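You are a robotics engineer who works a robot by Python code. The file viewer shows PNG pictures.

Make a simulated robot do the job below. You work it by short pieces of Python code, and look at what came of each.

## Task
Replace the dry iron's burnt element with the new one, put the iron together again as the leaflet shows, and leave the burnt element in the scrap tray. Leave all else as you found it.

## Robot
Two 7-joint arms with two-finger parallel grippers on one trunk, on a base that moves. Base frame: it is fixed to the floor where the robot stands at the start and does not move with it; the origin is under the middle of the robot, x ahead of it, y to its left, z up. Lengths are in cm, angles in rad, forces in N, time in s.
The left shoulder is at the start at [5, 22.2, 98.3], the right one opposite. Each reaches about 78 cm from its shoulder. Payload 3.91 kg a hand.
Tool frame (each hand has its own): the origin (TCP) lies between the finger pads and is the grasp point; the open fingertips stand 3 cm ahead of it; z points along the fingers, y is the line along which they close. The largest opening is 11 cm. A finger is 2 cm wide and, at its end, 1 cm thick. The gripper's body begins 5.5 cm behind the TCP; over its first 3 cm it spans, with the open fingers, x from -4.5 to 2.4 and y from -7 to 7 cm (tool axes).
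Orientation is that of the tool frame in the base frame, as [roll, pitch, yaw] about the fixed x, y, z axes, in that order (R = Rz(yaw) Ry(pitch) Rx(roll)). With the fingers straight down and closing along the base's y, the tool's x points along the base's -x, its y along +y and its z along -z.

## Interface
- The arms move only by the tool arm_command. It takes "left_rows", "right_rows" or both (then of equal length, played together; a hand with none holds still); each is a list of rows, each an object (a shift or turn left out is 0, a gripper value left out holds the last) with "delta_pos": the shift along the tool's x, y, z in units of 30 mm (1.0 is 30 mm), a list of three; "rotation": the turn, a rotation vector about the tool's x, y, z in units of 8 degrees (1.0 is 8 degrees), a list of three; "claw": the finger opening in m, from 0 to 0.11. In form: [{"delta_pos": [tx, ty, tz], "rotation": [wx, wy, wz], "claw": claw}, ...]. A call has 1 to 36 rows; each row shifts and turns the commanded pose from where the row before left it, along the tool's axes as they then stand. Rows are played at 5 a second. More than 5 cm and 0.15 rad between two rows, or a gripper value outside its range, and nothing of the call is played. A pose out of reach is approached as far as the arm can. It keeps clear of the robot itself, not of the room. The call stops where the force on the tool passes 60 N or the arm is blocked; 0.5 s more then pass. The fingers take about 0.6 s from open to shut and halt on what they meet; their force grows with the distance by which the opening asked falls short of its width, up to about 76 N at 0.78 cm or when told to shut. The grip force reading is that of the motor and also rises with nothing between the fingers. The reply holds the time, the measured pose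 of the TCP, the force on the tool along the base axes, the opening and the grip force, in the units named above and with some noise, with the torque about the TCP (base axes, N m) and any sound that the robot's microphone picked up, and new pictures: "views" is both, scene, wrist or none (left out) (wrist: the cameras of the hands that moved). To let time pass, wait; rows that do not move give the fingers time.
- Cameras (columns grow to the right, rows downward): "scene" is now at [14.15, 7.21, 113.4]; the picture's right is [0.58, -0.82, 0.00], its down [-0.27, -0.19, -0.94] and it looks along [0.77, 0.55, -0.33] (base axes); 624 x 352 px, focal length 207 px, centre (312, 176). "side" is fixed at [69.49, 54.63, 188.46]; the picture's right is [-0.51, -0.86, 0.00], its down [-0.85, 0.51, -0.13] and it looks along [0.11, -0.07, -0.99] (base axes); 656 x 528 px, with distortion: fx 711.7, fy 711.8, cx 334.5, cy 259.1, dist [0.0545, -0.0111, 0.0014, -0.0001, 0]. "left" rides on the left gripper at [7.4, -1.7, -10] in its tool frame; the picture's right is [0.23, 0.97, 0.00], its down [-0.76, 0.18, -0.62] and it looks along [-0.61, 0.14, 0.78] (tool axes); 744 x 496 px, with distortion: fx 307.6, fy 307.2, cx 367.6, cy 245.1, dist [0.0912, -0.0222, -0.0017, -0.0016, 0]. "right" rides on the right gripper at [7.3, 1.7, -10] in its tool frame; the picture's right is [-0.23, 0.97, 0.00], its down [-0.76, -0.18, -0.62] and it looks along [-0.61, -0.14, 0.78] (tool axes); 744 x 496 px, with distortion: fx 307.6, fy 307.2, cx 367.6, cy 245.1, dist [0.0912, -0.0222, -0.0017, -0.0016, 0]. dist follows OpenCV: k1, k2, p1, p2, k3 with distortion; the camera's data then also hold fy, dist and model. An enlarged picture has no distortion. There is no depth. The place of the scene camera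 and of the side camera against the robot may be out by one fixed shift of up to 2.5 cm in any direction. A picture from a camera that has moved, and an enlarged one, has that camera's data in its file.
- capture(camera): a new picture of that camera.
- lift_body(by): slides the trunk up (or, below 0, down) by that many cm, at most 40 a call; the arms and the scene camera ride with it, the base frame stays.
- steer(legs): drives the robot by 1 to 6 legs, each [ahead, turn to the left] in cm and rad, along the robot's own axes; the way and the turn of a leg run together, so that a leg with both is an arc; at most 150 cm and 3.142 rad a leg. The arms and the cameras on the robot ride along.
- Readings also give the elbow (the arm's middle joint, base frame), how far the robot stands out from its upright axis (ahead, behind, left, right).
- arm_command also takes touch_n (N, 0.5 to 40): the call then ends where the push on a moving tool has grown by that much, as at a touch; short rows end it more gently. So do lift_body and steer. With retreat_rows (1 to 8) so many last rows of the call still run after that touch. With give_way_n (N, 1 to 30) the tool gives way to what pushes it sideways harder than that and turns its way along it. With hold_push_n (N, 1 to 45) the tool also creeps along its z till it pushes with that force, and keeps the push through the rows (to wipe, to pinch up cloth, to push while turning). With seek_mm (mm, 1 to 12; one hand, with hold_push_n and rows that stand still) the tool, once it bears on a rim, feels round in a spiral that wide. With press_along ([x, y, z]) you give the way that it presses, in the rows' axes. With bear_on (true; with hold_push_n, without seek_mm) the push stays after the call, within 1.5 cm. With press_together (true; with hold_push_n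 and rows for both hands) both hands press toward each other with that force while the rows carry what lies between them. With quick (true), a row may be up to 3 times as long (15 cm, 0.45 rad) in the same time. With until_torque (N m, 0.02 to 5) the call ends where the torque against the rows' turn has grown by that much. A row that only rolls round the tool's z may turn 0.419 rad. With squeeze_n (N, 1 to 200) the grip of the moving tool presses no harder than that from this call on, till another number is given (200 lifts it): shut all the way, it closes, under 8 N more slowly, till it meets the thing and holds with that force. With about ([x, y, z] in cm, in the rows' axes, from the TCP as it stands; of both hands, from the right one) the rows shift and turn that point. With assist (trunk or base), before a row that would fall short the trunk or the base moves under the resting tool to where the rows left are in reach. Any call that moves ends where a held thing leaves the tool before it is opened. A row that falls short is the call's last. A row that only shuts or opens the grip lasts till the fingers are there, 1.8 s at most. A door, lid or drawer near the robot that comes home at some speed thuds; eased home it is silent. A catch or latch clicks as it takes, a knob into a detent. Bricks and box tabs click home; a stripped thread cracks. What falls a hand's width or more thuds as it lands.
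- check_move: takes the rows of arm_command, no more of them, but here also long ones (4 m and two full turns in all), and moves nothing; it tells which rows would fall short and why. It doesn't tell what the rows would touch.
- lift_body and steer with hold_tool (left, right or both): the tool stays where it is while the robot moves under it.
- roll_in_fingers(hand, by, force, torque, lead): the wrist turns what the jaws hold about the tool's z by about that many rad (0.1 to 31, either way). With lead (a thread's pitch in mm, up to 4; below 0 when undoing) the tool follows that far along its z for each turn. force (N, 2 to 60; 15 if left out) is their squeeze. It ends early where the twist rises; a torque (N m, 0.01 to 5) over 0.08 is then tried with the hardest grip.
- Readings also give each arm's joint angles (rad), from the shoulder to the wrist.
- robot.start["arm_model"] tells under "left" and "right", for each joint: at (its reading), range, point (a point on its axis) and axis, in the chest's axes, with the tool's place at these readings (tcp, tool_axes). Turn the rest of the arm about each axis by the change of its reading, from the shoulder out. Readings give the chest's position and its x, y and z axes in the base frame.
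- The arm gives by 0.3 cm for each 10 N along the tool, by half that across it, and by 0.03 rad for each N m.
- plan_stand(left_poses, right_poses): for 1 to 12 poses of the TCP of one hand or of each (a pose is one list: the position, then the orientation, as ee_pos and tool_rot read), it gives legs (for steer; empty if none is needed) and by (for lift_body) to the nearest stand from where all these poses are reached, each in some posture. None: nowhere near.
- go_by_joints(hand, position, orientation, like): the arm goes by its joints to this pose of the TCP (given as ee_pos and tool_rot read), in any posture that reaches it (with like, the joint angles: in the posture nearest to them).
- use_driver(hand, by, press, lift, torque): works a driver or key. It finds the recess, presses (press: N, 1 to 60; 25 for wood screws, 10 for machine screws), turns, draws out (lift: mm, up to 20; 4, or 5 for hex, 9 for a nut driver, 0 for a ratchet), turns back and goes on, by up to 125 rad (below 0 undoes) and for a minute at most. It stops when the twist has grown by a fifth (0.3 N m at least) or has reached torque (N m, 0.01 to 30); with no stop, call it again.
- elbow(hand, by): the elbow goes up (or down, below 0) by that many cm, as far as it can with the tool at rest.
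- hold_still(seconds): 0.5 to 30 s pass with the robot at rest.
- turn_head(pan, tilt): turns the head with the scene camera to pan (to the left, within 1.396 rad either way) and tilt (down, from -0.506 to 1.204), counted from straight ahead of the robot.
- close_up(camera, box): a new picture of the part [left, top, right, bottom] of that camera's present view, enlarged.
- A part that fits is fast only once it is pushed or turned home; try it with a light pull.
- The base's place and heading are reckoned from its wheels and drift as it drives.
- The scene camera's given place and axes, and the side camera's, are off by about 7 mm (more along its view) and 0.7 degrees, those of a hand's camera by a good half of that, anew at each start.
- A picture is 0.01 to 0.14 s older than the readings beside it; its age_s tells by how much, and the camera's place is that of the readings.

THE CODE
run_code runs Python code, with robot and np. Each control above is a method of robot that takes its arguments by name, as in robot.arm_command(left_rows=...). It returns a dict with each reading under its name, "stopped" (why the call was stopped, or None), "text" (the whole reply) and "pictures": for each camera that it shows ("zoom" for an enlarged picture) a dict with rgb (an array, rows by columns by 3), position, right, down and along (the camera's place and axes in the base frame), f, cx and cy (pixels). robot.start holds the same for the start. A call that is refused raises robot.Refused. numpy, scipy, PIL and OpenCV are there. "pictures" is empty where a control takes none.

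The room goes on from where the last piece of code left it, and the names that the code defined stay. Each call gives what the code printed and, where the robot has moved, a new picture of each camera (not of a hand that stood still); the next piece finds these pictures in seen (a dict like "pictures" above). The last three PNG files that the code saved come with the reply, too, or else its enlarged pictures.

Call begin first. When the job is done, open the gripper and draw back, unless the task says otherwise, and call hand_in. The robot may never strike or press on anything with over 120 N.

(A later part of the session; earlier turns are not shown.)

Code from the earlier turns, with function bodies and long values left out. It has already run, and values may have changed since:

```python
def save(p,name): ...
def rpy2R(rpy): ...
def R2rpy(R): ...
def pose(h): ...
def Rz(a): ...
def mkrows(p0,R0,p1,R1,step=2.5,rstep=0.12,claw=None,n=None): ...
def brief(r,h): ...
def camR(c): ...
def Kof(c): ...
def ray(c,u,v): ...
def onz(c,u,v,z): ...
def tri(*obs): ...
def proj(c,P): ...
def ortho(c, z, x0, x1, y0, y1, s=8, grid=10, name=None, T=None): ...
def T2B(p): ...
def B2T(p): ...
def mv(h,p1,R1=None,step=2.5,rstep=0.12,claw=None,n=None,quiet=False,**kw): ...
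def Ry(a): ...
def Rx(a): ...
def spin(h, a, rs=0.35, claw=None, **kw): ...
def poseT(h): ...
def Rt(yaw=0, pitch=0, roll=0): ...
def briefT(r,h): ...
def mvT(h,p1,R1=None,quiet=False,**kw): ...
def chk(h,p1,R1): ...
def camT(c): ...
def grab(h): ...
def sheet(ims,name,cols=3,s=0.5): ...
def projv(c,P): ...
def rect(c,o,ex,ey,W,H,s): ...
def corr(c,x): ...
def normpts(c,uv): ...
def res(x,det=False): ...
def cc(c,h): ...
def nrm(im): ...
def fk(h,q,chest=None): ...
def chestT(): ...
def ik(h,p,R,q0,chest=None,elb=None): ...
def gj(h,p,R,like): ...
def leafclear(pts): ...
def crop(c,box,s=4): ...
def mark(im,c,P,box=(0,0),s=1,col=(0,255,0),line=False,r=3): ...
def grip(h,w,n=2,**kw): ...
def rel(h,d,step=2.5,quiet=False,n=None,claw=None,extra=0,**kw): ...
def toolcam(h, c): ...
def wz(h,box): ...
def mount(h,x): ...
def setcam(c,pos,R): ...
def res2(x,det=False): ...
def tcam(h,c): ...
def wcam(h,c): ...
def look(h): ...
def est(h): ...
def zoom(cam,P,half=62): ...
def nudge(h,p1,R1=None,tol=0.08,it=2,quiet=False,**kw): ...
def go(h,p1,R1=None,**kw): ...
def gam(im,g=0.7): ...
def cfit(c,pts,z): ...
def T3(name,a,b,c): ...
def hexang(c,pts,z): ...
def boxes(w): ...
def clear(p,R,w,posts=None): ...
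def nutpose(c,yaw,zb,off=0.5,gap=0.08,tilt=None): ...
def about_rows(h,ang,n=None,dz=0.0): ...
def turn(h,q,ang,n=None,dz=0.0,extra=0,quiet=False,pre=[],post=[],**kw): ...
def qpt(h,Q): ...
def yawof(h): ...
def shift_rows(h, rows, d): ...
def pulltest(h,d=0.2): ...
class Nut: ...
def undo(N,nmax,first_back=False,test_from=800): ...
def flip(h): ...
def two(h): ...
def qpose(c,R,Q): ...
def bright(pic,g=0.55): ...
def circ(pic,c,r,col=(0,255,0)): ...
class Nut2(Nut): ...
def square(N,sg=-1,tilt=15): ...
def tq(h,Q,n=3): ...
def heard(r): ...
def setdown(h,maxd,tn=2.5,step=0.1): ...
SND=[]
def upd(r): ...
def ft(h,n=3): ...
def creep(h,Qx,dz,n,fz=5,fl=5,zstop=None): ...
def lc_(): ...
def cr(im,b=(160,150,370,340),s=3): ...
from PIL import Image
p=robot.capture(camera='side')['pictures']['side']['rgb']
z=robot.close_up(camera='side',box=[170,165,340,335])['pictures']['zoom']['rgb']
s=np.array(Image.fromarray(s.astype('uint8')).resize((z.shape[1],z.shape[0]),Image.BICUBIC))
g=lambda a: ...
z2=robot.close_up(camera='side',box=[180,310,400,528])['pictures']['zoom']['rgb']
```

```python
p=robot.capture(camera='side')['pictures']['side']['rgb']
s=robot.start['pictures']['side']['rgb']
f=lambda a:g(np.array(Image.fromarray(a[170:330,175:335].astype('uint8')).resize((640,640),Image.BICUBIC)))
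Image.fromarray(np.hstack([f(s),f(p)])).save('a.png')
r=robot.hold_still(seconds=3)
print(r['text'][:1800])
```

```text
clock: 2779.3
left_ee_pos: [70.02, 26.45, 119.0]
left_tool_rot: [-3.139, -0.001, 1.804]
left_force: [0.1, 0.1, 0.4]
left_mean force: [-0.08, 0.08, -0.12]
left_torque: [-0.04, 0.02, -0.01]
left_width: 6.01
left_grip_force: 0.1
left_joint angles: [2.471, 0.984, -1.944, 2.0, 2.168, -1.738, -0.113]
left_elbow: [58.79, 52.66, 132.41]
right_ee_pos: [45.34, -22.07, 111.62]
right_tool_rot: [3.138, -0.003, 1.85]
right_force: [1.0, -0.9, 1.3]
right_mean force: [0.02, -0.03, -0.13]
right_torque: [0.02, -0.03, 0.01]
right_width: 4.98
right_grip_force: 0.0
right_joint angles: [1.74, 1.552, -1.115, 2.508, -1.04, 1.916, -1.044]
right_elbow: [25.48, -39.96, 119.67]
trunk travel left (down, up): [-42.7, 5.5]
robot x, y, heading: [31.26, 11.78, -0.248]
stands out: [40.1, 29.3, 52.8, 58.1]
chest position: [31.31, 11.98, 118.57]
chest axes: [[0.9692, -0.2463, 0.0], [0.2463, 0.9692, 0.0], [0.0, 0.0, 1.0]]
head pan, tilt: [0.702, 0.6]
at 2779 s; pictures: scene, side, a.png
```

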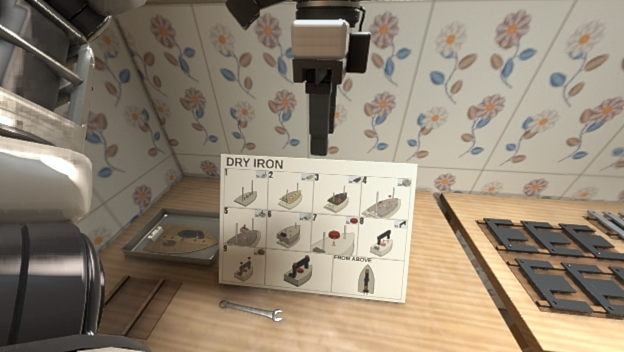

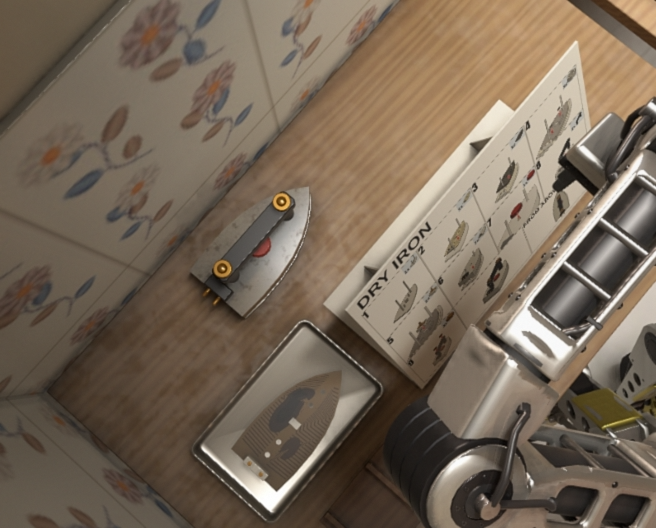

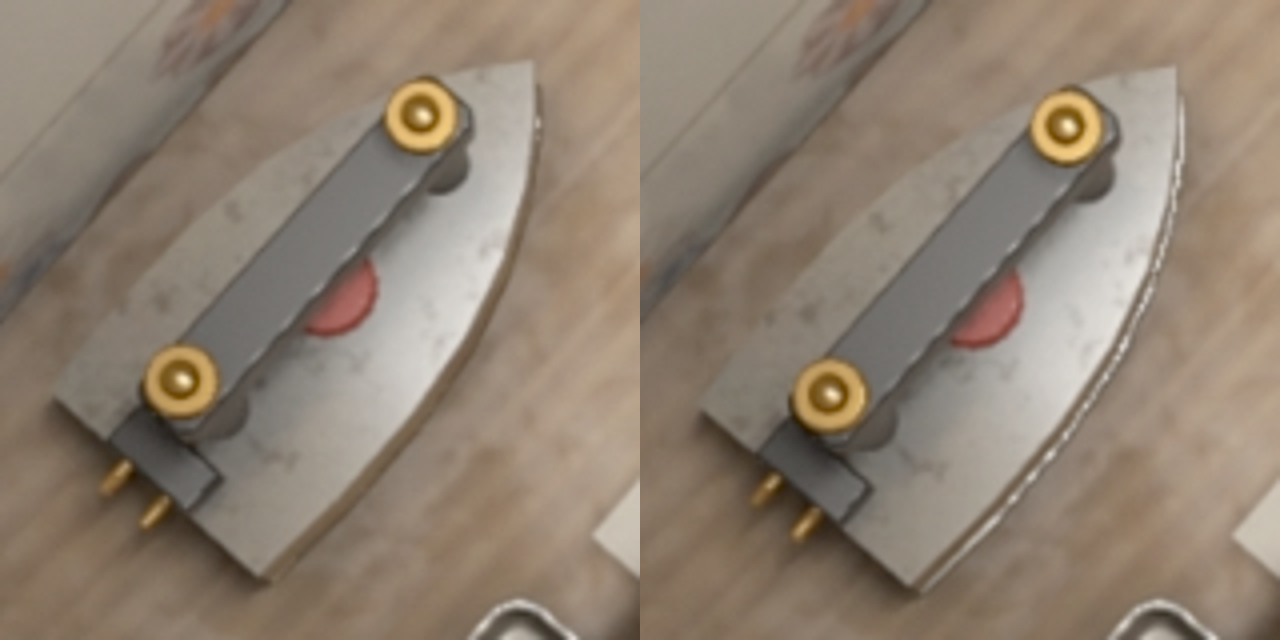

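```python
import cv2
ps=[robot.capture(camera='side')['pictures']['side']['rgb'].astype(float) for _ in range(4)]
P=np.mean(ps,0); S=robot.start['pictures']['side']['rgb'].astype(float)
def reg(x,y,h=6,k=10,m=5):
    A=cv2.resize(S[y-h:y+h+1,x-h:x+h+1].astype('float32'),None,fx=k,fy=k,interpolation=cv2.INTER_CUBIC)
    B=cv2.resize(P[y-h-m:y+h+m+1,x-h-m:x+h+m+1].astype('float32'),None,fx=k,fy=k,interpolation=cv2.INTER_CUBIC)
    R=cv2.matchTemplate(B,A,cv2.TM_CCOEFF_NORMED); _,v,_,l=cv2.minMaxLoc(R)
    return np.round(np.array(l)/k-m,2),round(v,3)
for n,(x,y,h) in dict(nutF=(280,199,7),nutR=(220,265,7),knob=(262,247,8),nose=(307,187,5),cornerL=(190,270,5),cornerR=(241,313,5),pin1=(204,289,4),pin2=(213,298,4),block=(228,291,4),footF=(287,214,5),footR=(232,275,5),stain=(246,285,7),stain2=(235,222,6),tray=(305,324,7),leaf=(326,304,7)).items():
    print(n,reg(x,y,h))
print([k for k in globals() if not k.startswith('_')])
```

```text
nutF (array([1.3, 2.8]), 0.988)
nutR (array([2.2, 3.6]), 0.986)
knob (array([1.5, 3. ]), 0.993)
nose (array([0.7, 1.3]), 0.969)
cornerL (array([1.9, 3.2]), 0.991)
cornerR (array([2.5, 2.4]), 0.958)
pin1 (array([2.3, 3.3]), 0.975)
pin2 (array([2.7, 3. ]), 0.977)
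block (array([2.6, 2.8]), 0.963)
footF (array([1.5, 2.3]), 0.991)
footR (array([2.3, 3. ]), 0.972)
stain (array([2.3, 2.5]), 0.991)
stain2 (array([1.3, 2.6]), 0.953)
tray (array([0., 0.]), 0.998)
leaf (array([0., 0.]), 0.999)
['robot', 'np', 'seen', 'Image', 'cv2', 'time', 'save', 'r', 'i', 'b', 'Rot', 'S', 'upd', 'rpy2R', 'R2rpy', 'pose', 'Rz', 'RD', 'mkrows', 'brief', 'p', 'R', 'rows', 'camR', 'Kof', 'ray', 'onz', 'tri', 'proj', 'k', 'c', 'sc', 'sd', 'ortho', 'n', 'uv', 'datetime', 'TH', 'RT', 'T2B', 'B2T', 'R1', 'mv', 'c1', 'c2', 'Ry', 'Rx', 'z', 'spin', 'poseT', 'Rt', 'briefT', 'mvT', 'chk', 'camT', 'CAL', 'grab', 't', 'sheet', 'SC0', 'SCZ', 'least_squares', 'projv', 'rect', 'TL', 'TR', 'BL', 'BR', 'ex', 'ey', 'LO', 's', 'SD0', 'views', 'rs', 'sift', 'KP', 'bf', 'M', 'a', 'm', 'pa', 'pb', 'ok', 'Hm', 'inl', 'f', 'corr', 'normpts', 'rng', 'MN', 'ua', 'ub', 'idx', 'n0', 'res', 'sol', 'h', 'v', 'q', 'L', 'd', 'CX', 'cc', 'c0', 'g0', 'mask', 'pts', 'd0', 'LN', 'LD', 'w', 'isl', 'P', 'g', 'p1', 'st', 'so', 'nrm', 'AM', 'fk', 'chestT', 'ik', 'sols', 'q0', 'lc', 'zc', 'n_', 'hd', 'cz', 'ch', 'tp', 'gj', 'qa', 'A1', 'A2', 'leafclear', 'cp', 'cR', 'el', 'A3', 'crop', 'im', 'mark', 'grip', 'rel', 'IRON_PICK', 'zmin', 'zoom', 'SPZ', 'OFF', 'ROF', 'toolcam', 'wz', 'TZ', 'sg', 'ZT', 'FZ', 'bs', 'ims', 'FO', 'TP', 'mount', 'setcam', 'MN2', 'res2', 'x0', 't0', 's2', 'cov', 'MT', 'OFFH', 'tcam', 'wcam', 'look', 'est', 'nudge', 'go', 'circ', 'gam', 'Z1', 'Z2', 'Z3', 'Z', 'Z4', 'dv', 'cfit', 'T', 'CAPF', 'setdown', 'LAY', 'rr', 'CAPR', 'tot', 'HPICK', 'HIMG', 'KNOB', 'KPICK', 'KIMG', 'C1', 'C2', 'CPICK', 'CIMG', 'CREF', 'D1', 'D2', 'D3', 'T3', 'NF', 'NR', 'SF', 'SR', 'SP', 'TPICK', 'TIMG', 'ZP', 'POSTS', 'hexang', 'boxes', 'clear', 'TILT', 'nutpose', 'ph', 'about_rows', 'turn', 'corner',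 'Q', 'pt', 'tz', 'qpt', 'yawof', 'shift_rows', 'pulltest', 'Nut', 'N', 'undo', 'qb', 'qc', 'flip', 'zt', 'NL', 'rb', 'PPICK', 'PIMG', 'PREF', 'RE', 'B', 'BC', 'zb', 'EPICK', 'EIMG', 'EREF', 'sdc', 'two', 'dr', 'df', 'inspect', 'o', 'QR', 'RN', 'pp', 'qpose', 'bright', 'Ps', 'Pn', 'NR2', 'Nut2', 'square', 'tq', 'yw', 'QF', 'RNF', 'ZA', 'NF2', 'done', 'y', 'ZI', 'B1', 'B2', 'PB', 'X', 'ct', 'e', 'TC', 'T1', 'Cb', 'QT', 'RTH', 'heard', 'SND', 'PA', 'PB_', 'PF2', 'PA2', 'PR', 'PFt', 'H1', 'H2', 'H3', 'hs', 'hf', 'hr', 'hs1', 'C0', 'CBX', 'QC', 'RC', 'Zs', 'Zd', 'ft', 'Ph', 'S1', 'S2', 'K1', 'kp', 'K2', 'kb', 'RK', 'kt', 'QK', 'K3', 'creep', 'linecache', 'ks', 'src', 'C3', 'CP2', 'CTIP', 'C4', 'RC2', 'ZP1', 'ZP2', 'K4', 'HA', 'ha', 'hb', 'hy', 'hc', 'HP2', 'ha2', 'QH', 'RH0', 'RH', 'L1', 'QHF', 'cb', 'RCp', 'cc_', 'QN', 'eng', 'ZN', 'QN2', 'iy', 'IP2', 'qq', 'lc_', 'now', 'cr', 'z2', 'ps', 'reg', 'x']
at 2779 s; pictures: none, as the robot has not moved
```

```python
z=robot.close_up(camera='scene',box=[212,148,424,308])['pictures']['zoom']['rgb']
Image.fromarray(z).save('a.png')
z=robot.close_up(camera='scene',box=[355,170,420,225])['pictures']['zoom']['rgb']
Image.fromarray(z).save('b.png')
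for k in ['IRON_PICK','IP2','CAPF','CAPR','ZN','N','NR2','NF2','tq']:
    o_=globals()[k]
    print(k, str(vars(o_) if hasattr(o_,'__dict__') else o_)[:900])
import inspect as _insp
for k in ['Nut','Nut2','undo']:
    o_=globals()[k]
    print(k,type(o_),[a for a in dir(o_) if not a.startswith('_')])
```

```text
IRON_PICK (array([103.87,  25.57,  90.56]), array([[-0.,  1., -0.],
       [ 1.,  0.,  0.],
       [ 0., -0., -1.]]))
IP2 (array([63.32, -2.17, 90.55]), array([[ 0.02,  1.  , -0.01],
       [ 1.  , -0.02,  0.  ],
       [ 0.  , -0.01, -1.  ]]))
CAPF (array([63.52, -8.85, 95.01]), array([[-1.  ,  0.01,  0.  ],
       [ 0.01,  1.  ,  0.  ],
       [-0.  ,  0.  , -1.  ]]))
CAPR (array([63.56,  2.98, 94.97]), array([[-0.86,  0.5 ,  0.  ],
       [ 0.5 ,  0.86, -0.  ],
       [-0.  , -0.  , -1.  ]]))
ZN {'position': array([52.54, 21.19, 93.18]), 'right': array([0.22, 0.97, 0.01]), 'down': array([ 0.75, -0.18,  0.63]), 'along': array([ 0.62, -0.13, -0.78]), 'f': 2088.7, 'cx': 425.4, 'cy': 573.4, 'age_s': 0.034, 'rgb': array([[[ 97,  68,  43],
        [ 95,  67,  42],
        [ 96,  66,  43],
        ...,
        [103,  69,  43],
        [104,  70,  42],
        [106,  72,  43]],

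       [[ 96,  67,  42],
        [ 96,  67,  43],
        [ 96,  67,  43],
        ...,
        [103,  68,  42],
        [102,  67,  40],
        [105,  70,  42]],

       [[ 96,  67,  43],
        [ 95,  67,  43],
        [ 96,  67,  43],
        ...,
        [104,  69,  42],
        [104,  69,  42],
        [104,  69,  41]],

       ...,

       [[ 76,  64,  57],
        [ 77,  66,  58],
        [ 77,  66,  58],
        ...,
        [ 86,  72,  64],
        [ 85,  72,  64],
        [ 87,  74,  65]],

       [[
N {'h': 'right', 'Q': array([-0.41, -0.  ,  2.72]), 'c': array([63.42,  0.76, 82.7 ]), 'yaw0': -91, 'ang': np.float64(1486.2194108736005)}
NR2 {'h': 'right', 'Q': array([-0.36,  0.  ,  2.69]), 'c': array([63.39,  0.72, 83.03]), 'yaw0': -91, 'ang': -1474}
NF2 {'h': 'left', 'Q': array([-0.42,  0.  ,  2.67]), 'c': array([63.26, -6.39, 83.04]), 'yaw0': 89.6, 'ang': np.float64(-1532.3461225308904), 'zmin': 82.74}
tq {}
Nut <class 'type'> ['back', 'stroke', 'target']
Nut2 <class 'type'> ['back', 'stroke', 'target', 'zmin']
undo <class 'function'> []
at 2779 s; pictures: a.png, b.png
```

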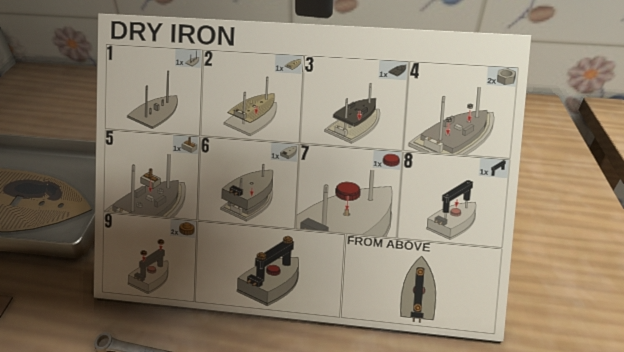

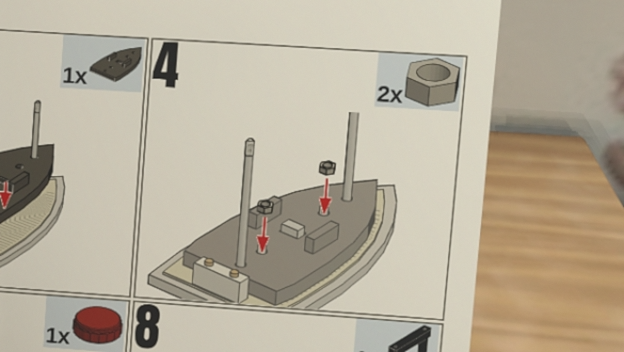

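Request:
hand_in()

```text
Handed in.
```

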